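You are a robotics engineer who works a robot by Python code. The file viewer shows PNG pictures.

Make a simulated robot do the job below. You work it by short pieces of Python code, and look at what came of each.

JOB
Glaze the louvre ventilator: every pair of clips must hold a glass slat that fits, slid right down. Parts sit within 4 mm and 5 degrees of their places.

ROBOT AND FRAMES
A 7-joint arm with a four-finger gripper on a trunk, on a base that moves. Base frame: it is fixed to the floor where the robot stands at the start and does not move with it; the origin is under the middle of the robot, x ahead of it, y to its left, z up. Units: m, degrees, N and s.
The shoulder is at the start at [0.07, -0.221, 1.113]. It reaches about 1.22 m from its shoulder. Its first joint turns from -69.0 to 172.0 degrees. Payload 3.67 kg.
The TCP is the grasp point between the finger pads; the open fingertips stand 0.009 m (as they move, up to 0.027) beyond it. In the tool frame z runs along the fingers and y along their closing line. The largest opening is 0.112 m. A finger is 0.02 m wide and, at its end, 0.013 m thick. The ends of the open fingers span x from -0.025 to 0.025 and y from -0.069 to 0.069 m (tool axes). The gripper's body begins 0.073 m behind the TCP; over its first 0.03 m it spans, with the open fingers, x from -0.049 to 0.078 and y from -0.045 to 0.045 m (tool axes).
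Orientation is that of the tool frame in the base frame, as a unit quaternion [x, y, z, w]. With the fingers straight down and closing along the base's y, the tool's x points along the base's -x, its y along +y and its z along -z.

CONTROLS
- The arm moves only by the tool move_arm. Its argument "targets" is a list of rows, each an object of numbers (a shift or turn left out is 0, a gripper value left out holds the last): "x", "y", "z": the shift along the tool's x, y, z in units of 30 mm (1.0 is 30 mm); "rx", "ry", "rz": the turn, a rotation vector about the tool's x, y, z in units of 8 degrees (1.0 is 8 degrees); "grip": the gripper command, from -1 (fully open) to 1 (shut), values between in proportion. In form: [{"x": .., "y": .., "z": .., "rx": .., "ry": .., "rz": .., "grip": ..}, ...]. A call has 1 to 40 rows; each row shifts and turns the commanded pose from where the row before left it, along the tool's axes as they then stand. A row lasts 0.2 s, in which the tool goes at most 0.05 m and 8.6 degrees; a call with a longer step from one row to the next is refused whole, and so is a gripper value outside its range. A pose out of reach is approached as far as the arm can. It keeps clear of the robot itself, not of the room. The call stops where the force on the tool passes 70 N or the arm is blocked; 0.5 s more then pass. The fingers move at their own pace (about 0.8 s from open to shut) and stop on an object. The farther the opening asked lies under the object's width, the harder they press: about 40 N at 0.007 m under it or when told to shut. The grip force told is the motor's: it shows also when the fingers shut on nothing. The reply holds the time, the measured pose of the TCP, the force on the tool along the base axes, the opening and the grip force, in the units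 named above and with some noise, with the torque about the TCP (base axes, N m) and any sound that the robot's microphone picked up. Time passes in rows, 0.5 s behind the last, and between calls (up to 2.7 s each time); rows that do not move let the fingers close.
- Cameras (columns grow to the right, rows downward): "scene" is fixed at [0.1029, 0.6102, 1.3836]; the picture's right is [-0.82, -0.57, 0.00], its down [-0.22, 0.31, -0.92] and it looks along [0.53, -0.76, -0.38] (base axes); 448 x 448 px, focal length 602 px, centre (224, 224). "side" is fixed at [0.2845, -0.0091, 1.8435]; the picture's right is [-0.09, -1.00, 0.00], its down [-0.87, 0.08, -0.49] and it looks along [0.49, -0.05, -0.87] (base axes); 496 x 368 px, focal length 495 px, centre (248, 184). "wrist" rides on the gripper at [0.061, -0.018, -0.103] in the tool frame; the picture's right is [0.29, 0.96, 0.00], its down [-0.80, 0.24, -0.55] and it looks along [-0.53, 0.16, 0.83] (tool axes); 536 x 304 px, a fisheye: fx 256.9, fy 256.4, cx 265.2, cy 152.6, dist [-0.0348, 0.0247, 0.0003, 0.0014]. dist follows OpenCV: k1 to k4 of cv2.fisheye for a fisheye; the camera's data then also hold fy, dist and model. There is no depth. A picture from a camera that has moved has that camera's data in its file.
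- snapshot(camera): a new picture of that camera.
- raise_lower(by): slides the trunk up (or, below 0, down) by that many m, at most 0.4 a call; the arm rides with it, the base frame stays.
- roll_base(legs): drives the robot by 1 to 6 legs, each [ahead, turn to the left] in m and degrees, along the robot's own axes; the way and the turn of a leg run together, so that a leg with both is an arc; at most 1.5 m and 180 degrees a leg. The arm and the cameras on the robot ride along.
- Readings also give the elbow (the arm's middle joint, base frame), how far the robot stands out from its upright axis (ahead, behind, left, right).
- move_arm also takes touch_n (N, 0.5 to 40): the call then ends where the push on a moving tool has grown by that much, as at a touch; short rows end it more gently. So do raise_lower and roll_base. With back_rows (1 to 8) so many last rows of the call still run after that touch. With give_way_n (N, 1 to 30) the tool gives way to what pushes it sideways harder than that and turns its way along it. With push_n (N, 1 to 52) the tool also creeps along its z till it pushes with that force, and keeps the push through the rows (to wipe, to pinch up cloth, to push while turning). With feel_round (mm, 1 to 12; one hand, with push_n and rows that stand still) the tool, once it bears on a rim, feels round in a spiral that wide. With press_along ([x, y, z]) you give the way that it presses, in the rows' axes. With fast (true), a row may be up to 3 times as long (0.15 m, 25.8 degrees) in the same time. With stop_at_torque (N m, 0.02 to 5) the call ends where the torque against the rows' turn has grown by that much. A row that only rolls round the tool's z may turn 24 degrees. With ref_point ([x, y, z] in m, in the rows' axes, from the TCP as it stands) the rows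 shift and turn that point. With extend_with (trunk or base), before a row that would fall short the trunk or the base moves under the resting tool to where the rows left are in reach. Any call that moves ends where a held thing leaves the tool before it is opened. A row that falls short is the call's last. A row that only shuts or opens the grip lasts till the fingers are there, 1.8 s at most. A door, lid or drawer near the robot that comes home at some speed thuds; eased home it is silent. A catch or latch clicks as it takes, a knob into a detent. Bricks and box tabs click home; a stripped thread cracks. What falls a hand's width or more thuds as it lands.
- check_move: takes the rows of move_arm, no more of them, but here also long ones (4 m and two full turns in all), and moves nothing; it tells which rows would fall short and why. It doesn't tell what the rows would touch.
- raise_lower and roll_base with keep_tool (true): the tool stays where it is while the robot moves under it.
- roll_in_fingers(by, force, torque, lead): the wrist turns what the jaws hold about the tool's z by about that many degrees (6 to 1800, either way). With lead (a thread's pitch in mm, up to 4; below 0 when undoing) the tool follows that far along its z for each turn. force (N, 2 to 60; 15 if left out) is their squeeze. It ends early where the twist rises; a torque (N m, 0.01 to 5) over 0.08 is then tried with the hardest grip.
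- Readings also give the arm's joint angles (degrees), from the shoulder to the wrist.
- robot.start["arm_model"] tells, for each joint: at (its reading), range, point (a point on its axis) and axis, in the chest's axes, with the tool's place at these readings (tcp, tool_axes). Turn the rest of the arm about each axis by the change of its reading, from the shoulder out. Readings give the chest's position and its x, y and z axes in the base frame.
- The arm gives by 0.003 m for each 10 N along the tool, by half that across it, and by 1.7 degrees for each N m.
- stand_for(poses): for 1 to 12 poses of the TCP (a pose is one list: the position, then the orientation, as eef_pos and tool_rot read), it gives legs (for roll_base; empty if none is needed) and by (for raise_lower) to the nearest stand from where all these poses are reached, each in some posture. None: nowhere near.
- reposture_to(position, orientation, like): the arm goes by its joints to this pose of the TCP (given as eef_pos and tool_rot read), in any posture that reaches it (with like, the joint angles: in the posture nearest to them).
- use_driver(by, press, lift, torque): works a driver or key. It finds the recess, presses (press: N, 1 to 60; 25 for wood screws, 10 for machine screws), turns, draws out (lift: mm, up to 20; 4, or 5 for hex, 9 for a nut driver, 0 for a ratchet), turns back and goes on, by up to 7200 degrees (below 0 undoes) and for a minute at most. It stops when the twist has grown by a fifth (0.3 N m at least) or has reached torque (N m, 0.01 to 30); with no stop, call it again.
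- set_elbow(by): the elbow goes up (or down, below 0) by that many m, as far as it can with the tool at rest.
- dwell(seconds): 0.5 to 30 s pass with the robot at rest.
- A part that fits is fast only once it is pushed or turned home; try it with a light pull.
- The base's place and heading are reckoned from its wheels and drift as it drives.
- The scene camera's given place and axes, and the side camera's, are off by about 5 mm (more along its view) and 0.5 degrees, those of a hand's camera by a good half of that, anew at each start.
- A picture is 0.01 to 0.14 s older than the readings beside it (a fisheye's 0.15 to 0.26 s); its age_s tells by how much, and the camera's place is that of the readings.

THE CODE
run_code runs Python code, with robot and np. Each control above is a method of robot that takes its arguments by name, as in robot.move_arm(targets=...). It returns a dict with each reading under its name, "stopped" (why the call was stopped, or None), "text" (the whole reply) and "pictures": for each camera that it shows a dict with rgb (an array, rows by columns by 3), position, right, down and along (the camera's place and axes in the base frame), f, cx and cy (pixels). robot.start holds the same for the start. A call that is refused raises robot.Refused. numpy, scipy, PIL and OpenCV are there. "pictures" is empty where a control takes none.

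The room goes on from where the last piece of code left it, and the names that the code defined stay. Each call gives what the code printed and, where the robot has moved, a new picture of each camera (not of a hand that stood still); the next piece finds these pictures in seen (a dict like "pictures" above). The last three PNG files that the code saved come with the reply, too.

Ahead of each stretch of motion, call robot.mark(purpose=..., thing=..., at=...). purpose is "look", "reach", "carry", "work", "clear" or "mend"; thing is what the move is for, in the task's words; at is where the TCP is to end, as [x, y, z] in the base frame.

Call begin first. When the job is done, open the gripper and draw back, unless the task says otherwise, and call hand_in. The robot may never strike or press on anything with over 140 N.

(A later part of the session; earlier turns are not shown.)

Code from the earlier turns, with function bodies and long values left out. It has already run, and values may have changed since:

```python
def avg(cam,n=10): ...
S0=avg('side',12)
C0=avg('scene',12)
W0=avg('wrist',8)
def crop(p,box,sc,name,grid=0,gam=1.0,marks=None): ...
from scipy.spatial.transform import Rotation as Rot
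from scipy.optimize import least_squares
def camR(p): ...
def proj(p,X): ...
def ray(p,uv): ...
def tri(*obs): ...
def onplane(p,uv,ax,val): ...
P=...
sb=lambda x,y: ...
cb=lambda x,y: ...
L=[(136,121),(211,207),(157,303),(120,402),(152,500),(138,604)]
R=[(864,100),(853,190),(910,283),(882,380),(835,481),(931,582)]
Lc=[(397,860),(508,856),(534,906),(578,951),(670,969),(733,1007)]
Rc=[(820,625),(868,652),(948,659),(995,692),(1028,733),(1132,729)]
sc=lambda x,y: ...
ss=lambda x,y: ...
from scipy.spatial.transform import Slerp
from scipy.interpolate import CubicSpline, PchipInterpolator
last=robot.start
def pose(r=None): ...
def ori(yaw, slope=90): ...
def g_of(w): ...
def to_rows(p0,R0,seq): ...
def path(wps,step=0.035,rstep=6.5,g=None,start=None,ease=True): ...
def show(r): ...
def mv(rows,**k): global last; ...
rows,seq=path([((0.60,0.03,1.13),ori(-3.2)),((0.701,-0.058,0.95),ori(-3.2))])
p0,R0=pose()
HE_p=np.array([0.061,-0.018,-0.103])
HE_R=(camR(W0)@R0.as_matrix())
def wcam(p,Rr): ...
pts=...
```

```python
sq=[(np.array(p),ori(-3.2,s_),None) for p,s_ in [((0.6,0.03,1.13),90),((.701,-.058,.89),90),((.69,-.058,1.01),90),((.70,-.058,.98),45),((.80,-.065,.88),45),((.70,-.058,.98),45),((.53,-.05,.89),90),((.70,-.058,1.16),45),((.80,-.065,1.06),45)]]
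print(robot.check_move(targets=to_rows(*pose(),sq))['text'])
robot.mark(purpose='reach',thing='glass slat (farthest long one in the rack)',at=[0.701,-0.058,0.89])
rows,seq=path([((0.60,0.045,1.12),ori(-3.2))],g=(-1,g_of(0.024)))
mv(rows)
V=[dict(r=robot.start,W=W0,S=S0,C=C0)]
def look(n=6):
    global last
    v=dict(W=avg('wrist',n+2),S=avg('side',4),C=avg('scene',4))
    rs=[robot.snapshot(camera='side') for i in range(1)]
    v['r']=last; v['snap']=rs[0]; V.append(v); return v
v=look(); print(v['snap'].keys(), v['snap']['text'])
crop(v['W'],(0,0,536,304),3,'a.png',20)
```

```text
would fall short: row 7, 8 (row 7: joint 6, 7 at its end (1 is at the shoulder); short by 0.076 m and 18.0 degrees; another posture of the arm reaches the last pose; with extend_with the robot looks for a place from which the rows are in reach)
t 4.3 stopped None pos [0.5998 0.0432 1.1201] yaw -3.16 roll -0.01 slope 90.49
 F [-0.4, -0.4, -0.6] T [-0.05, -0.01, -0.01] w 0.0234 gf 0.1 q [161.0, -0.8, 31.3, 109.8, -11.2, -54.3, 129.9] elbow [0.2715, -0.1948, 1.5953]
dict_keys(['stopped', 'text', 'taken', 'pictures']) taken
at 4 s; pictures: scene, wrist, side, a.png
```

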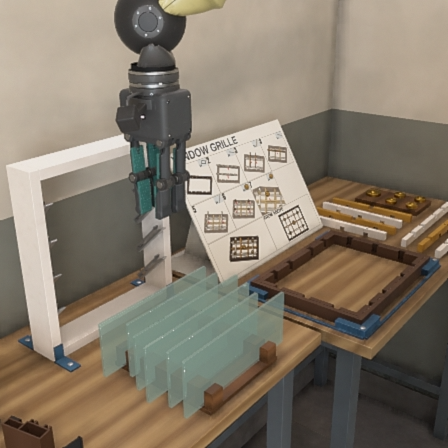

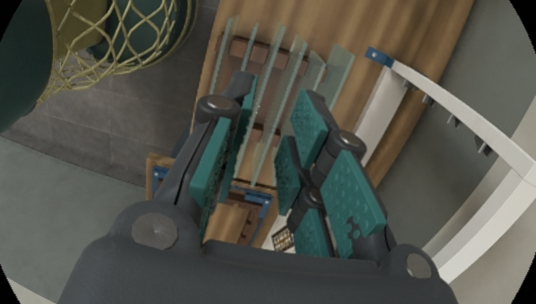

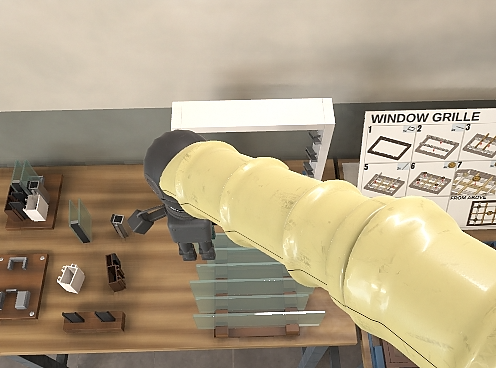

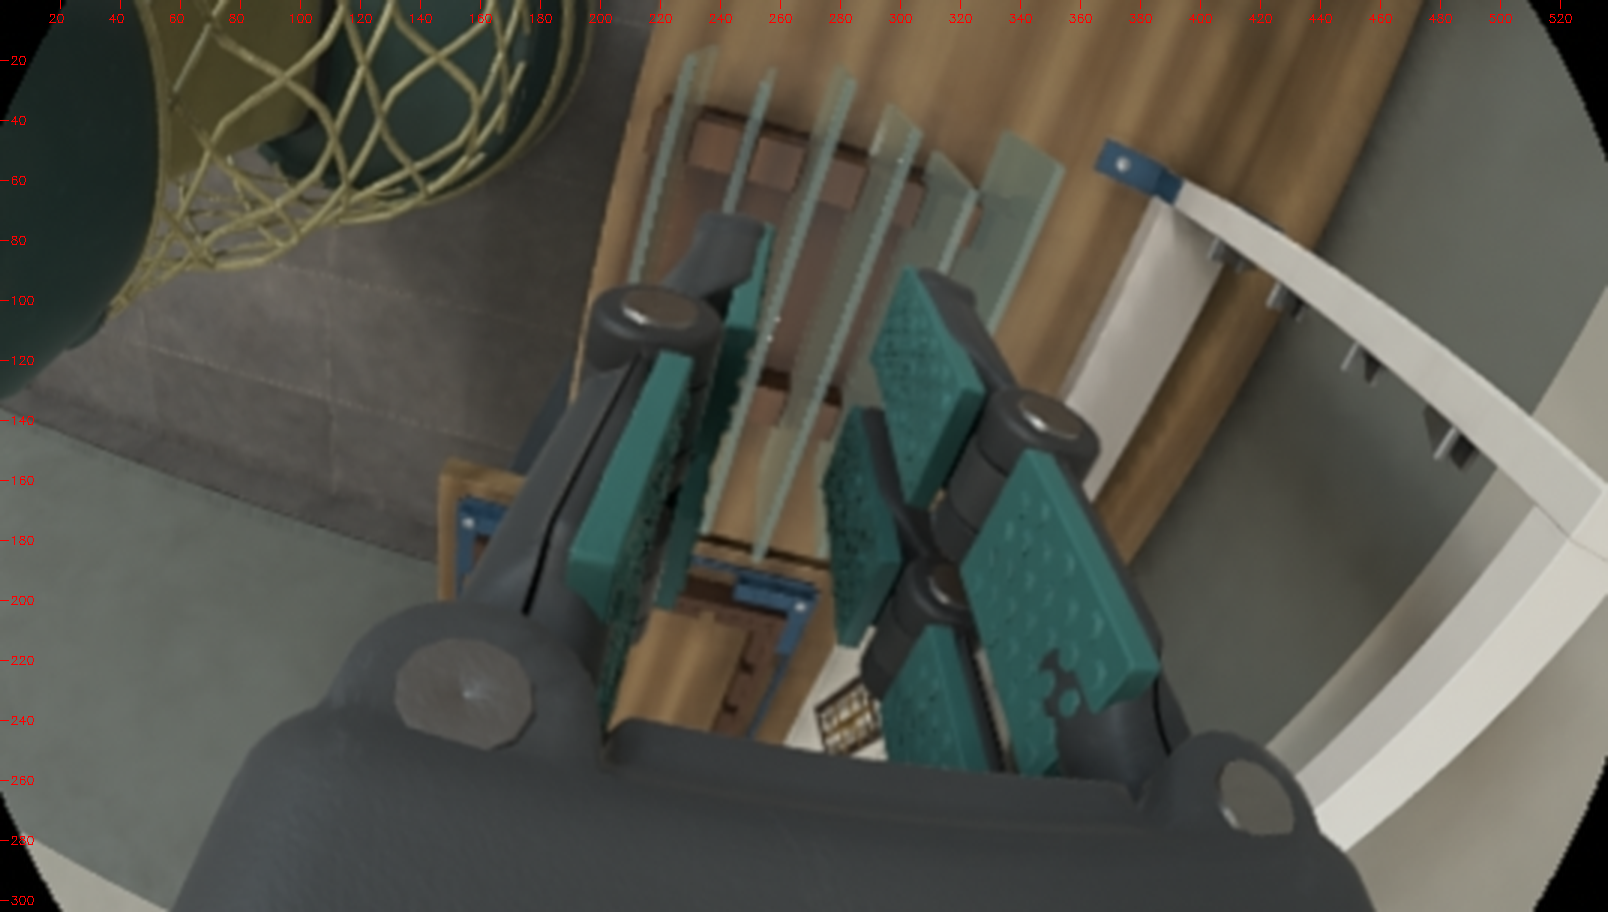

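```python
for i in range(4):
    p=robot.snapshot(camera='wrist')['pictures']['wrist']; print(p['position'],p['right'],p['along'])
p1,R1=pose(); W=V[1]['W']
print(R1.inv().apply(W['position']-p1),camR(W)@R1.as_matrix())
print(last['text'])
AM=robot.start['arm_model']; q_at=np.array(AM['at']); Jp=np.array(AM['point']); Ja=np.array(AM['axis']); Ja/=np.linalg.norm(Ja,axis=1)[:,None]; Jr=np.array(AM['range'])
def fk(q,chest=(0,0,1.1121)):
    M=np.eye(3); t=np.zeros(3); pts=[]
    for i in range(7):
        pts.append(M@Jp[i]+t)
        Ri=Rot.from_rotvec(Ja[i]*np.radians(q[i]-q_at[i])).as_matrix()
        t=t+M@(Jp[i]-Ri@Jp[i]); M=M@Ri
    return M@np.array(AM['tcp'])+t+chest, Rot.from_matrix(M@np.array(AM['tool_axes']).T), np.array(pts)+chest
a,b,c=fk(last['joint angles'],np.array(last['chest position'])); print(a,(b.inv()*R1).as_rotvec(degrees=True),c[3])
def ik(p,Rr,ez,q0,chest=(0,0,1.1121)):
    def f(q):
        a,b,c=fk(q,chest); return np.r_[(a-p)*100,(b.inv()*Rr).as_rotvec()*30,(c[3,2]-ez)*5]
    r=least_squares(f,np.clip(q0,Jr[:,0]+.1,Jr[:,1]-.1),bounds=(Jr[:,0],Jr[:,1])); return r.x,r.cost,fk(r.x,chest)[2][3]
for ez in (1.55,1.45,1.35,1.25):
    q=np.array(last['joint angles']); print('ez',ez)
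    for p,Rr,_ in sq:
        q,c,e=ik(p,Rr,ez,q); print(p,q.round(0),round(c,3),e.round(2),proj(S0,e).round(0))
```

```text
[0.5853 0.1062 1.2224] [ 0.972   0.2347 -0.0067] [ 0.1246 -0.54   -0.8324]
[0.5853 0.1062 1.2224] [ 0.972   0.2347 -0.0067] [ 0.1246 -0.54   -0.8324]
[0.5853 0.1062 1.2224] [ 0.972   0.2347 -0.0067] [ 0.1246 -0.54   -0.8324]
[0.5853 0.1062 1.2224] [ 0.972   0.2347 -0.0067] [ 0.1246 -0.54   -0.8324]
[ 0.0621 -0.0188 -0.1022] [[ 0.2879  0.9577 -0.0015]
 [-0.7962  0.2385 -0.556 ]
 [-0.5321  0.1613  0.8312]]
time: 4.3
eef_pos: [0.5998, 0.0432, 1.1201]
tool_rot: [0.726, 0.687, -0.003, -0.003]
ft_force: [-0.4, -0.4, -0.6]
ft_torque: [-0.05, -0.01, -0.01]
grip_width: 0.0234
grasp_force: 0.1
joint angles: [161.0, -0.8, 31.3, 109.8, -11.2, -54.3, 129.9]
elbow: [0.2715, -0.1948, 1.5953]
joints allow a turn about the tool's z of: [50.0, -350.0]
trunk travel left (down, up): [-0.561, 0.279]
robot x, y, heading: [0.0005, 0.0008, 0.1]
stands out: [0.67, 0.28, 0.3, 0.3]
chest position: [-0.0003, 0.0001, 1.112]
chest axes: [[1.0, 0.0, -0.0001], [0.0, 1.0, -0.0001], [0.0001, 0.0001, 1.0]]
[0.5993 0.0435 1.1185] [ 0.1991  0.1741 -0.0063] [ 0.2682 -0.195   1.5933]
ez 1.55
[0.6  0.03 1.13] [152.  14.  45. 110. -33. -62. 149.] 0.0 [ 0.34 -0.32  1.55] [[760. 309.]]
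[ 0.701 -0.058  0.89 ] [142.  -9.  11. 107.  -0. -33. 108.] 0.042 [ 0.42 -0.13  1.49] [[393. 248.]]
[ 0.69  -0.058  1.01 ] [151.  -4.  16. 107.  -6. -44. 113.] 0.0 [ 0.35 -0.18  1.55] [[520. 307.]]
[ 0.7   -0.058  0.98 ] [157. -18.  13. 128.  26.  18.  89.] 0.0 [ 0.3  -0.05  1.55] [[327. 427.]]
[ 0.8   -0.065  0.88 ] [138. -11.  12. 115.  34.  25.  73.] 0.086 [ 0.44 -0.12  1.47] [[360. 237.]]
[ 0.7   -0.058  0.98 ] [151.  -0.  23. 128.  52.  31.  52.] 0.0 [ 0.35 -0.2   1.55] [[562. 299.]]
[ 0.53 -0.05  0.89] [151.  -5.  21. 130. 164.  22. -51.] 0.0 [ 0.35 -0.16  1.55] [[489. 305.]]
[ 0.7   -0.058  1.16 ] [156.  22.  41. 123.  85.  48.   7.] 0.0 [ 0.3  -0.39  1.55] [[919. 365.]]
[ 0.8   -0.065  1.06 ] [151.   4.  23. 114.  76.  26.  20.] 0.0 [ 0.35 -0.24  1.55] [[625. 293.]]
ez 1.45
[0.6  0.03 1.13] [136.  24.  65. 110. -52. -75. 164.] 0.0 [ 0.42 -0.41  1.45] [[691. 232.]]
[ 0.701 -0.058  0.89 ] [135.  11.  29. 107. -43. -42. 142.] 0.0 [ 0.46 -0.3   1.45] [[555. 204.]]
[ 0.69  -0.058  1.01 ] [137.  22.  43. 107. -51. -60. 149.] 0.0 [ 0.43 -0.4   1.45] [[677. 228.]]
[ 0.7   -0.058  0.98 ] [158. -23.  11. 128.  11.  16. 107.] 0.1 [ 0.28 -0.01  1.54] [[254. 465.]]
[ 0.8   -0.065  0.88 ] [140. -23.   4. 115.  11.  20. 105.] 0.0 [ 0.41 -0.02  1.45] [[243. 289.]]
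[ 0.7   -0.058  0.98 ] [158. -23.  11. 128.  11.  16. 107.] 0.1 [ 0.28 -0.01  1.54] [[254. 465.]]
[ 0.53 -0.05  0.89] [156. -23.  11. 130.  38. -26.  78.] 0.083 [ 0.3  -0.01  1.53] [[250. 434.]]
[ 0.7   -0.058  1.16 ] [170.  -4.  19. 121. -66. -17. 172.] 0.855 [ 0.19 -0.18  1.62] [[782. 726.]]
[ 0.8   -0.065  1.06 ] [157. -23.   3. 114. -52.   4. 166.] 0.099 [ 0.29 -0.02  1.54] [[261. 453.]]
ez 1.35
[0.6  0.03 1.13] [122.  28.  81. 110. -61. -87. 172.] 0.001 [ 0.48 -0.43  1.36] [[625. 218.]]
[ 0.701 -0.058  0.89 ] [122.  25.  48. 107. -66. -58. 157.] 0.0 [ 0.49 -0.42  1.35] [[599. 211.]]
[ 0.69  -0.058  1.01 ] [123.  32.  62. 107. -65. -74. 158.] 0.0 [ 0.46 -0.47  1.35] [[651. 229.]]
[ 0.7   -0.058  0.98 ] [  79.   39.  106.  128. -137.  -99.  172.] 1.234 [ 0.49 -0.52  1.04] [[540. 288.]]
[ 0.8   -0.065  0.88 ] [  80.   38.   93.  115. -143.  -83.  172.] 1.214 [ 0.5  -0.51  1.04] [[538. 286.]]
[ 0.7   -0.058  0.98 ] [  79.   39.  106.  128. -137.  -99.  172.] 1.234 [ 0.49 -0.52  1.04] [[540. 288.]]
[ 0.53 -0.05  0.89] [  58.   35.  124.  129. -103. -115.  172.] 7.781 [ 0.46 -0.49  0.89] [[494. 330.]]
[ 0.7   -0.058  1.16 ] [ 102.   38.  103.  123. -116.  -99.  172.] 0.26 [ 0.49 -0.52  1.21] [[603. 251.]]
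[ 0.8   -0.065  1.06 ] [ 104.   38.   86.  114. -123.  -82.  172.] 0.248 [ 0.49 -0.51  1.21] [[602. 250.]]
ez 1.25
[0.6  0.03 1.13] [122.  28.  81. 110. -62. -87. 172.] 0.149 [ 0.48 -0.44  1.36] [[623. 217.]]
[ 0.701 -0.058  0.89 ] [110.  33.  65. 107. -78. -72. 162.] 0.0 [ 0.5  -0.47  1.25] [[588. 232.]]
[ 0.69  -0.058  1.01 ] [109.  36.  80. 107. -75. -87. 163.] 0.0 [ 0.49 -0.5   1.25] [[608. 240.]]
[ 0.7   -0.058  0.98 ] [  79.   38.  106.  128. -138.  -99.  172.] 0.578 [ 0.49 -0.52  1.04] [[539. 288.]]
[ 0.8   -0.065  0.88 ] [  80.   38.   93.  115. -143.  -83.  172.] 0.564 [ 0.49 -0.51  1.04] [[538. 286.]]
[ 0.7   -0.058  0.98 ] [  79.   38.  106.  128. -138.  -99.  172.] 0.578 [ 0.49 -0.52  1.04] [[539. 288.]]
[ 0.53 -0.05  0.89] [  58.   35.  125.  129. -103. -115.  172.] 6.763 [ 0.46 -0.49  0.89] [[494. 330.]]
[ 0.7   -0.058  1.16 ] [ 101.   38.  104.  123. -117.  -99.  172.] 0.026 [ 0.49 -0.51  1.2 ] [[600. 251.]]
[ 0.8   -0.065  1.06 ] [ 103.   38.   87.  114. -123.  -82.  172.] 0.023 [ 0.49 -0.51  1.21] [[601. 250.]]
at 4 s; pictures: none, as the robot has not moved
```

```python
def track(q,seq,chest,p0=None):
    out=[]; q=np.array(q,float)
    for p,Rr,_ in seq:
        a0,b0,_c=fk(q,chest); sl=Slerp([0,1],Rot.concatenate([b0,Rr]))
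        for t in np.linspace(0,1,14)[1:].tolist()+[1,1]:
            pt=a0+(p-a0)*t; Rt=sl(t)
            a,b,c=fk(q,chest); e=np.r_[pt-a,(Rt*b.inv()).as_rotvec()*.3]
            J=np.zeros((6,7))
            for i in range(7):
                d=q.copy(); d[i]+=.05; a2,b2,_c=fk(d,chest); J[:,i]=np.r_[a2-a,(b2*b.inv()).as_rotvec()*.3]/.05
            q=q+np.linalg.pinv(J)@e
        out.append((p,q.copy(),fk(q,chest)[2][3]))
    return out
for dz in (0,-0.2,-0.3,-0.4):
    print('dz',dz)
    for p,q,e in track(last['joint angles'],sq[1:],np.array([0,0,1.112+dz])): print(p,q.round(0),e.round(2),proj(S0,e).round(0))
def chk(l):
    r=robot.check_move(targets=to_rows(*pose(),[(np.array(p),ori(-3.2,s_),None) for p,s_ in l])); return r
r=chk([((.701,-.058,.89),90),((.69,-.058,.95),90),((.72,-.058,.96),45),((.80,-.065,.88),45),((.76,-.06,.92),45),((.633,-.06,.95),90),((.633,-.06,.89),90),((.633,-.06,1.0),90),((.72,-.058,1.02),45),((.80,-.065,.94),45),((.76,-.06,.98),45),((.6,-.05,.95),90),((.6,-.05,.89),90),((.6,-.05,1.0),90),((.72,-.058,1.08),45),((.80,-.065,1.0),45),((.76,-.06,1.04),45),((.53,-.05,.95),90),((.53,-.05,.89),90),((.53,-.05,1.0),90),((.72,-.058,1.14),45),((.80,-.065,1.06),45)])
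print(r)
```

```text
dz 0
[ 0.701 -0.058  0.89 ] [139.  -1.  18. 107. -20. -35. 124.] [ 0.43 -0.2   1.48] [[474. 222.]]
[ 0.69  -0.058  1.01 ] [149.   3.  21. 107. -18. -46. 123.] [ 0.37 -0.23  1.54] [[586. 279.]]
[ 0.7   -0.058  0.98 ] [159. -31.   6. 128. -16.  17. 139.] [0.26 0.05 1.51] [[139. 524.]]
[ 0.8   -0.065  0.88 ] [140. -33.  -4. 115. -14.  20. 138.] [0.38 0.06 1.42] [[151. 341.]]
[ 0.7   -0.058  0.98 ] [159. -32.   6. 128. -16.  17. 139.] [0.26 0.05 1.51] [[139. 524.]]
[ 0.53 -0.05  0.89] [150.  -3.  22. 130. -22. -22. 134.] [ 0.36 -0.18  1.54] [[509. 294.]]
[ 0.7   -0.058  1.16 ] [174. -15.  12. 123. -26.  -6. 138.] [ 0.16 -0.08  1.6 ] [[510. 911.]]
[ 0.8   -0.065  1.06 ] [157. -21.   5. 114. -25.   3. 139.] [ 0.29 -0.03  1.54] [[291. 442.]]
dz -0.2
[ 0.701 -0.058  0.89 ] [153.   4.  23. 103. -17. -55. 122.] [ 0.34 -0.25  1.36] [[500. 372.]]
[ 0.69  -0.058  1.01 ] [160.   6.  25.  97. -15. -67. 121.] [ 0.28 -0.26  1.39] [[553. 433.]]
[ 0.7   -0.058  0.98 ] [175. -13.  13. 122. -27.  -9. 138.] [ 0.15 -0.09  1.41] [[399. 688.]]
[ 0.8   -0.065  0.88 ] [159. -19.   6. 114. -27.   1. 139.] [ 0.28 -0.05  1.35] [[291. 460.]]
[ 0.7   -0.058  0.98 ] [175. -13.  13. 122. -27.  -9. 138.] [ 0.15 -0.09  1.41] [[399. 688.]]
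[ 0.53 -0.05  0.89] [167.   7.  27. 125. -16. -48. 130.] [ 0.22 -0.27  1.41] [[610. 526.]]
[ 0.7   -0.058  1.16 ] [180.  -1.  19. 108. -29. -33. 132.] [ 0.1  -0.2   1.43] [[621. 795.]]
[ 0.8   -0.065  1.06 ] [168.  -5.  14. 105. -32. -22. 134.] [ 0.22 -0.16  1.41] [[473. 550.]]
dz -0.3
[ 0.701 -0.058  0.89 ] [158.   6.  25.  97. -16. -65. 121.] [ 0.3  -0.26  1.28] [[490. 422.]]
[ 0.69  -0.058  1.01 ] [162.   7.  26.  89. -14. -78. 120.] [ 0.26 -0.26  1.3 ] [[514. 463.]]
[ 0.7   -0.058  0.98 ] [179.  -5.  17. 115. -29. -22. 135.] [ 0.12 -0.16  1.33] [[471. 693.]]
[ 0.8   -0.065  0.88 ] [164. -11.  11. 110. -31. -12. 137.] [ 0.24 -0.12  1.29] [[366. 504.]]
[ 0.7   -0.058  0.98 ] [179.  -5.  17. 115. -29. -22. 135.] [ 0.12 -0.16  1.33] [[471. 693.]]
[ 0.53 -0.05  0.89] [173.   9.  29. 119. -14. -60. 128.] [ 0.17 -0.29  1.32] [[596. 586.]]
[ 0.7   -0.058  1.16 ] [181.   3.  22.  98. -28. -45. 128.] [ 0.1  -0.23  1.33] [[574. 717.]]
[ 0.8   -0.065  1.06 ] [170.  -0.  18.  97. -31. -34. 130.] [ 0.2  -0.21  1.32] [[487. 553.]]
dz -0.4
[ 0.701 -0.058  0.89 ] [161.   6.  26.  89. -14. -76. 120.] [ 0.27 -0.26  1.19] [[467. 450.]]
[ 0.69  -0.058  1.01 ] [163.   6.  28.  78. -13. -90. 119.] [ 0.25 -0.26  1.2 ] [[470. 471.]]
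[ 0.7   -0.058  0.98 ] [180.   0.  20. 106. -29. -35. 132.] [ 0.1  -0.21  1.23] [[488. 668.]]
[ 0.8   -0.065  0.88 ] [168.  -4.  15. 103. -32. -24. 134.] [ 0.21 -0.18  1.21] [[411. 525.]]
[ 0.7   -0.058  0.98 ] [180.   0.  20. 106. -29. -35. 132.] [ 0.1  -0.21  1.23] [[488. 668.]]
[ 0.53 -0.05  0.89] [176.  11.  30. 110. -11. -72. 126.] [ 0.13 -0.3   1.22] [[560. 609.]]
[ 0.7   -0.058  1.16 ] [179.   4.  25.  85. -27. -57. 124.] [ 0.11 -0.24  1.23] [[516. 648.]]
[ 0.8   -0.065  1.06 ] [170.   2.  22.  86. -30. -46. 125.] [ 0.19 -0.23  1.22] [[468. 539.]]
{'stopped': None, 'text': 'would fall short: row 12, 13, 14, 15, 18, 19, 20, 21 (row 12: joint 6, 7 at its end (1 is at the shoulder); short by 0.018 m and 5.0 degrees; another posture of the arm reaches the last pose; with extend_with the robot looks for a place from which the rows are in reach)', 'would fall short': 'row 12, 13, 14, 15, 18, 19, 20, 21 (row 12: joint 6, 7 at its end (1 is at the shoulder); short by 0.018 m and 5.0 degrees; another posture of the arm reaches the last pose; with extend_with the robot looks for a place from which the rows are in reach)', 'pictures': {}}
at 4 s; pictures: scene, wrist, side
```

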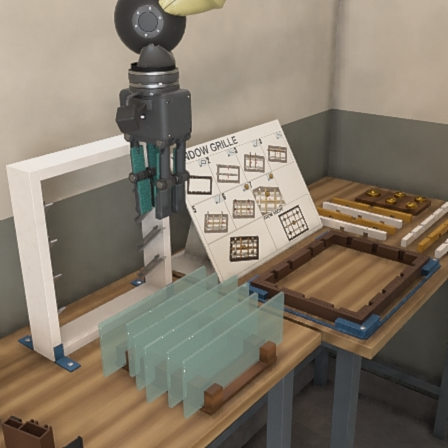

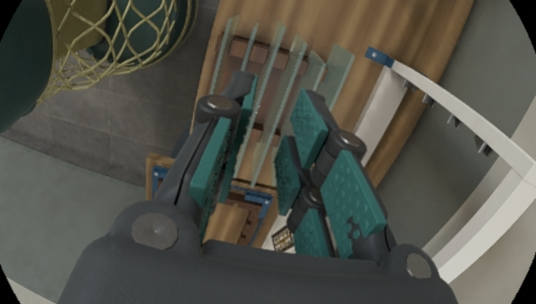

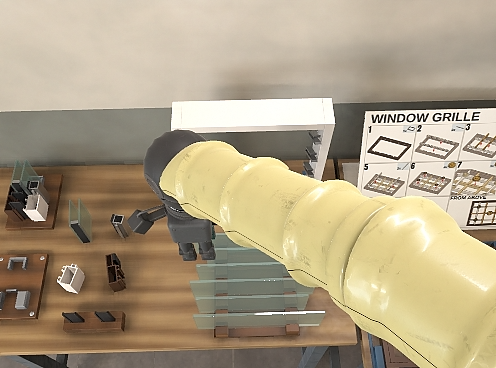

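```python
def ik1(p,Rr,j1,q0,chest):
    def f(x):
        a,b,c=fk(np.r_[j1,x],chest); return np.r_[(a-p)*100,(b.inv()*Rr).as_rotvec()*30]
    r=least_squares(f,q0[1:]); q=np.r_[j1,r.x]; return q,r.cost,fk(q,chest)[2][3]
Ls=[((.701,-.058,.89),90),((.72,-.058,.96),45),((.80,-.065,.88),45),((.53,-.05,.89),90),((.53,-.05,.99),90),((.72,-.058,1.14),45),((.80,-.065,1.06),45)]
for dx,dz in ((0,-.4),(0,-.33),(-.12,-.3)):
  for j1 in (166,158):
    print(dx,dz,j1)
    for p,s_ in Ls:
        q,c,e=ik1(np.array(p),ori(-3.2,s_),j1,np.array([160,15,40,100,-40,-60,140.]),np.array([dx,0,1.112+dz])); print('  ',p,s_,q.round(0),round(c,3),e.round(2))
```

```text
0 -0.4 166
   (0.701, -0.058, 0.89) 90 [166. -15.   1.  89.  15. -76.  95.] 0.0 [ 0.23 -0.08  1.19]
   (0.72, -0.058, 0.96) 45 [166.  20.  41. 106. -67. -52. 157.] 0.0 [ 0.22 -0.38  1.19]
   (0.8, -0.065, 0.88) 45 [166.   2.  21. 103. -48. -29. 146.] 0.0 [ 0.23 -0.23  1.21]
   (0.53, -0.05, 0.89) 90 [166.  24.  46. 110. -27. -78. 143.] 0.0 [ 0.21 -0.41  1.18]
   (0.53, -0.05, 0.99) 90 [166.  24.  51. 100. -26. -90. 143.] 0.0 [ 0.21 -0.41  1.18]
   (0.72, -0.058, 1.14) 45 [166.  19.  49.  86. -57. -68. 141.] 0.0 [ 0.21 -0.36  1.19]
   (0.8, -0.065, 1.06) 45 [166.  10.  32.  86. -46. -52. 135.] 0.0 [ 0.22 -0.29  1.2 ]
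0 -0.4 158
   (0.701, -0.058, 0.89) 90 [158.  11.  32.  89. -21. -78. 126.] 0.0 [ 0.29 -0.3   1.18]
   (0.72, -0.058, 0.96) 45 [158.  27.  53. 106. -76. -62. 161.] 0.0 [ 0.27 -0.43  1.15]
   (0.8, -0.065, 0.88) 45 [158.  17.  37. 103. -73. -45. 161.] 0.0 [ 0.29 -0.35  1.17]
   (0.53, -0.05, 0.89) 90 [158.  29.  56. 110. -35. -83. 152.] 0.0 [ 0.26 -0.45  1.14]
   (0.53, -0.05, 0.99) 90 [158.  29.  62. 100. -33. -95. 151.] 0.0 [ 0.26 -0.44  1.14]
   (0.72, -0.058, 1.14) 45 [158.  24.  62.  86. -68. -77. 146.] 0.0 [ 0.27 -0.4   1.16]
   (0.8, -0.065, 1.06) 45 [158.  19.  48.  86. -64. -62. 144.] 0.0 [ 0.28 -0.37  1.17]
0 -0.33 166
   (0.701, -0.058, 0.89) 90 [166. -19.   0.  97.  20. -68.  91.] 0.765 [ 0.22 -0.05  1.25]
   (0.72, -0.058, 0.96) 45 [166.  17.  36. 112. -71. -44. 164.] 0.0 [ 0.22 -0.35  1.26]
   (0.8, -0.065, 0.88) 45 [166. -10.  11. 108. -27. -15. 133.] 0.0 [ 0.23 -0.13  1.27]
   (0.53, -0.05, 0.89) 90 [166.  21.  41. 116. -27. -69. 142.] 0.0 [ 0.22 -0.39  1.25]
   (0.53, -0.05, 0.99) 90 [166.  24.  47. 107. -27. -82. 144.] 0.0 [ 0.21 -0.41  1.25]
   (0.72, -0.058, 1.14) 45 [166.  20.  47.  94. -61. -62. 147.] 0.0 [ 0.21 -0.38  1.26]
   (0.8, -0.065, 1.06) 45 [166.   9.  29.  94. -49. -44. 141.] 0.0 [ 0.23 -0.29  1.28]
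0 -0.33 158
   (0.701, -0.058, 0.89) 90 [158.   8.  27.  95. -17. -69. 123.] 0.0 [ 0.29 -0.27  1.25]
   (0.72, -0.058, 0.96) 45 [158.  25.  48. 112. -80. -56. 168.] 0.0 [ 0.27 -0.42  1.22]
   (0.8, -0.065, 0.88) 45 [158.  12.  30. 108. -77. -35. 169.] 0.0 [ 0.29 -0.31  1.25]
   (0.53, -0.05, 0.89) 90 [158.  28.  51. 116. -36. -74. 152.] 0.0 [ 0.27 -0.44  1.21]
   (0.53, -0.05, 0.99) 90 [158.  30.  58. 107. -34. -87. 152.] 0.0 [ 0.26 -0.45  1.21]
   (0.72, -0.058, 1.14) 45 [158.  26.  59.  94. -71. -71. 152.] 0.0 [ 0.27 -0.42  1.22]
   (0.8, -0.065, 1.06) 45 [158.  20.  45.  94. -67. -56. 150.] 0.0 [ 0.28 -0.37  1.23]
-0.12 -0.3 166
   (0.701, -0.058, 0.89) 90 [166. -20.   0.  98.  21. -57.  90.] 65.796 [ 0.1  -0.05  1.28]
   (0.72, -0.058, 0.96) 45 [166. -21.   0. 100.  24. -22.  89.] 0.157 [ 0.1  -0.03  1.27]
   (0.8, -0.065, 0.88) 45 [166. -24.   0. 105.  38. -13.  76.] 56.615 [ 0.1  -0.01  1.26]
   (0.53, -0.05, 0.89) 90 [166.  -4.  16. 104.  -1. -62. 110.] 0.0 [ 0.11 -0.18  1.31]
   (0.53, -0.05, 0.99) 90 [166.   6.  26.  96. -12. -74. 120.] 0.0 [ 0.11 -0.26  1.31]
   (0.72, -0.058, 1.14) 45 [166.  -0.  20.  82. -28. -44. 124.] 0.0 [ 0.11 -0.21  1.31]
   (0.8, -0.065, 1.06) 45 [166. -17.   0.  89.  12. -28.  96.] 15.844 [ 0.11 -0.07  1.29]
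-0.12 -0.3 158
   (0.701, -0.058, 0.89) 90 [158. -17.   0.  89.  17. -63.  94.] 16.424 [ 0.17 -0.07  1.26]
   (0.72, -0.058, 0.96) 45 [158.   8.  28.  99. -64. -35. 155.] 0.0 [ 0.17 -0.28  1.28]
   (0.8, -0.065, 0.88) 45 [158. -20.   0.  98.  21. -14.  90.] 8.217 [ 0.17 -0.05  1.25]
   (0.53, -0.05, 0.89) 90 [158.  14.  34. 104. -25. -66. 132.] 0.0 [ 0.17 -0.32  1.27]
   (0.53, -0.05, 0.99) 90 [158.  18.  41.  96. -28. -79. 135.] 0.0 [ 0.16 -0.36  1.27]
   (0.72, -0.058, 1.14) 45 [158.  14.  40.  82. -57. -56. 140.] 0.0 [ 0.17 -0.32  1.28]
   (0.8, -0.065, 1.06) 45 [158.  -7.  11.  79. -16. -36. 116.] 0.0 [ 0.18 -0.16  1.28]
at 4 s; pictures: none, as the robot has not moved
```

```python
robot.mark(purpose='reach',thing='glass slat (farthest long one in the rack)',at=[0.701,-0.058,0.89])
last=robot.raise_lower(by=-0.4,keep_tool=True); show(last); print(last['text'])
v=look(); crop(v['W'],(0,0,536,304),3,'a.png',20)
crop(v['S'],(110,110,350,350),5,'b.png',10)
p1,R1=pose(); W=v['W']
print(R1.inv().apply(W['position']-p1),camR(W)@R1.as_matrix())
```

```text
t 10.9 stopped None pos [0.5998 0.0431 1.1206] yaw -3.16 roll -0.01 slope 90.49
 F [-0.9, 0.1, 0.0] T [0.03, 0.0, 0.01] w 0.0234 gf 0.1 q [167.9, 0.5, 35.1, 69.6, -7.5, -100.9, 126.2] elbow [0.2102, -0.2059, 1.2176]
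time: 10.9
eef_pos: [0.5998, 0.0431, 1.1206]
tool_rot: [0.726, 0.687, -0.003, -0.003]
ft_force: [-0.9, 0.1, 0.0]
ft_torque: [0.03, 0.0, 0.01]
grip_width: 0.0234
grasp_force: 0.1
joint angles: [167.9, 0.5, 35.1, 69.6, -7.5, -100.9, 126.2]
elbow: [0.2102, -0.2059, 1.2176]
trunk travel left (down, up): [-0.161, 0.679]
robot x, y, heading: [0.0005, 0.0008, 0.1]
stands out: [0.66, 0.28, 0.3, 0.302]
chest position: [-0.001, -0.0001, 0.7154]
chest axes: [[1.0, 0.0, -0.0002], [0.0, 1.0, 0.0002], [0.0002, -0.0002, 1.0]]
[ 0.0621 -0.0188 -0.1022] [[ 0.2883  0.9576 -0.0013]
 [-0.7961  0.2389 -0.556 ]
 [-0.5321  0.1613  0.8312]]
at 11 s; pictures: scene, wrist, side, a.png, b.png
```

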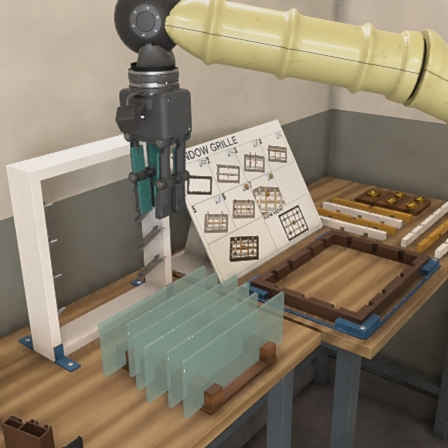

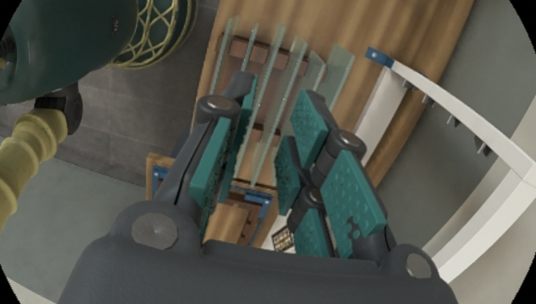

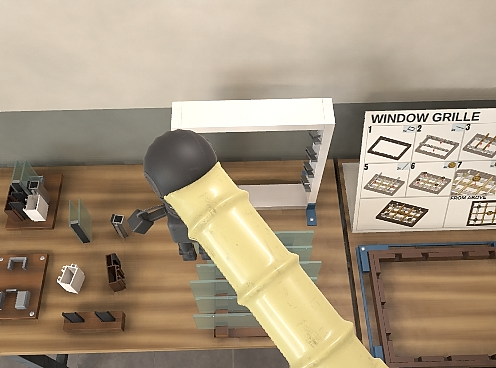

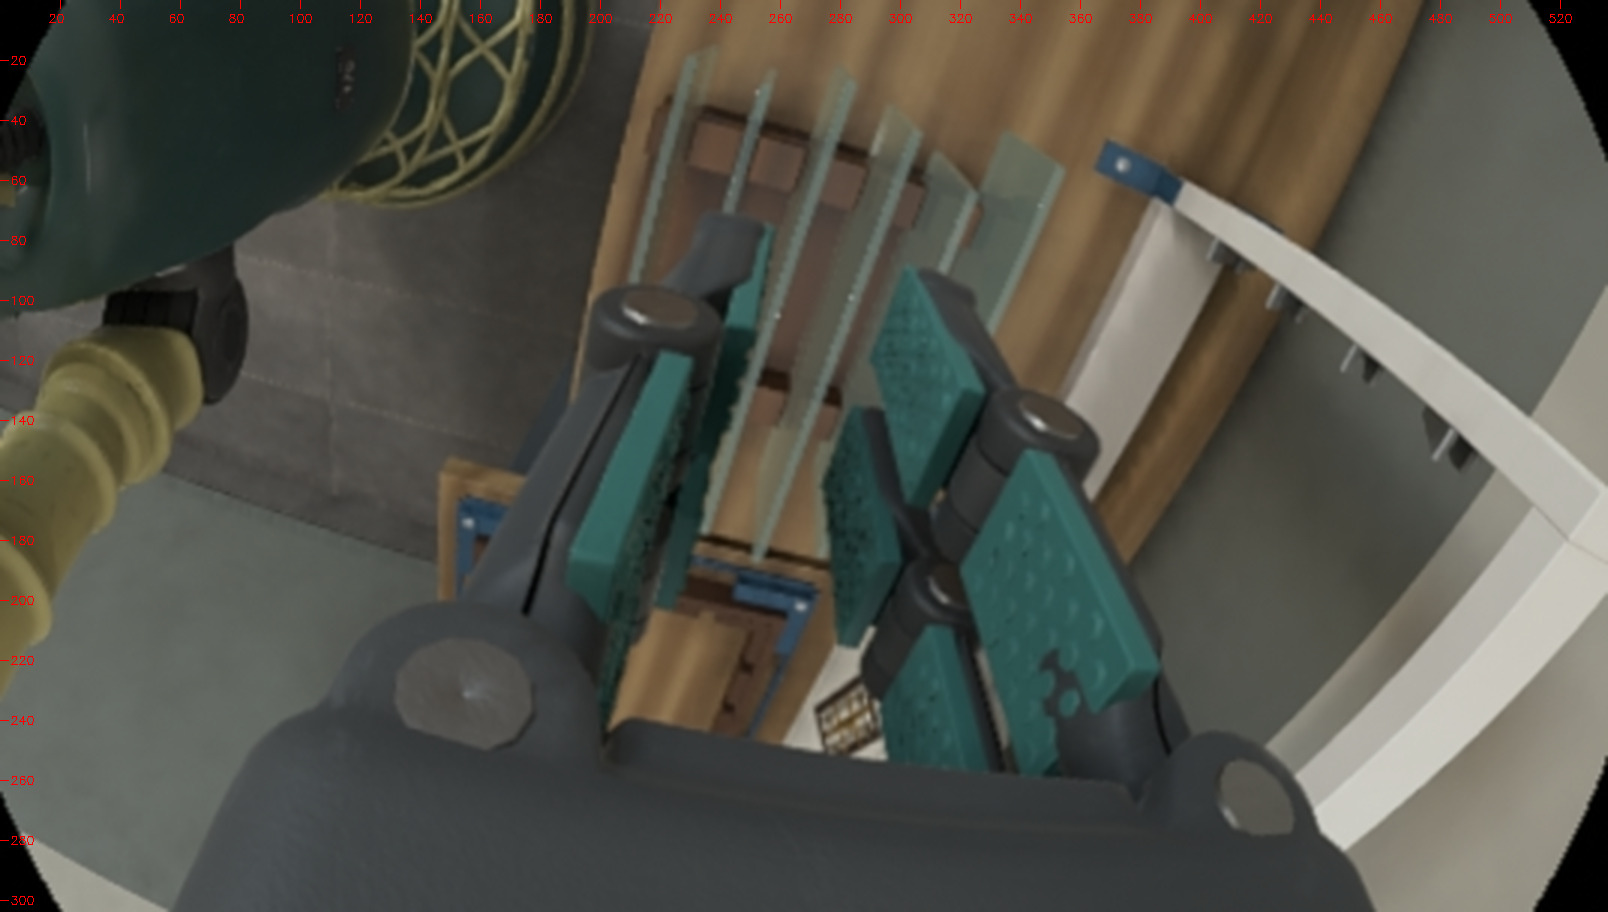

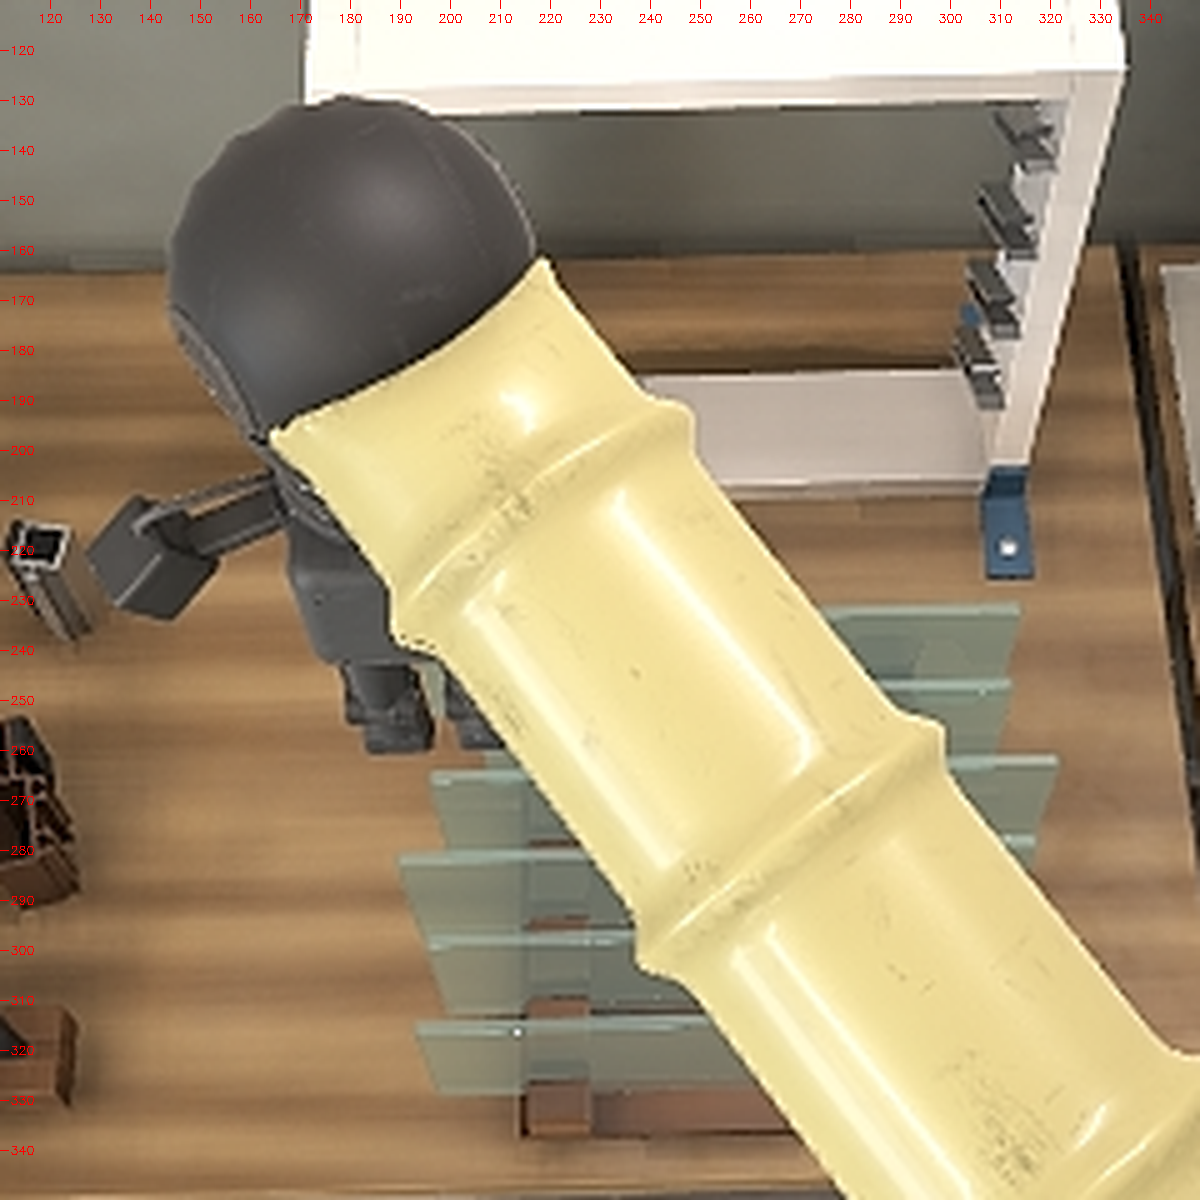

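```python
print(W0['position'],W0['right'],W0['down'],W0['along'])
W=V[2]['W']; print(W['position'],W['right'],W['down'],W['along'])
Rt=Rot.from_matrix(camR(W).T@HE_R); print(W['position']-Rt.apply(HE_p),(Rt*ori(-3.2).inv()).as_rotvec(degrees=True),(pose()[1]*ori(-3.2).inv()).as_rotvec(degrees=True))
import os; print(os.listdir('.'))
T={k:tri((S0,a),(C0,b))[0] for k,(a,b) in P.items()}
crop(W,(200,0,536,220),5,'a.png',10,marks=[proj(W,X) for X in T.values()])
crop(W0,(0,0,200,250),5,'b.png',10,marks=[proj(W0,X) for X in T.values()])
```

```text
[0.4078 0.2482 1.3698] [-0.2886  0.9575  0.0018] [0.7973 0.2392 0.5541] [ 0.5301  0.1614 -0.8324]
[0.5853 0.1061 1.2229] [ 0.9719  0.235  -0.0069] [ 0.1993 -0.8082  0.5542] [ 0.1247 -0.54   -0.8324]
[0.5992 0.0438 1.1201] [-0.2418  0.3763  0.0204] [0.0136 0.4862 0.038 ]
['now.json', '.link', '.new', 'a.png', '.mark', 'c.png', '.shown', 'printed.txt', 'pics', 'b.png']
at 11 s; pictures: a.png, b.png
```

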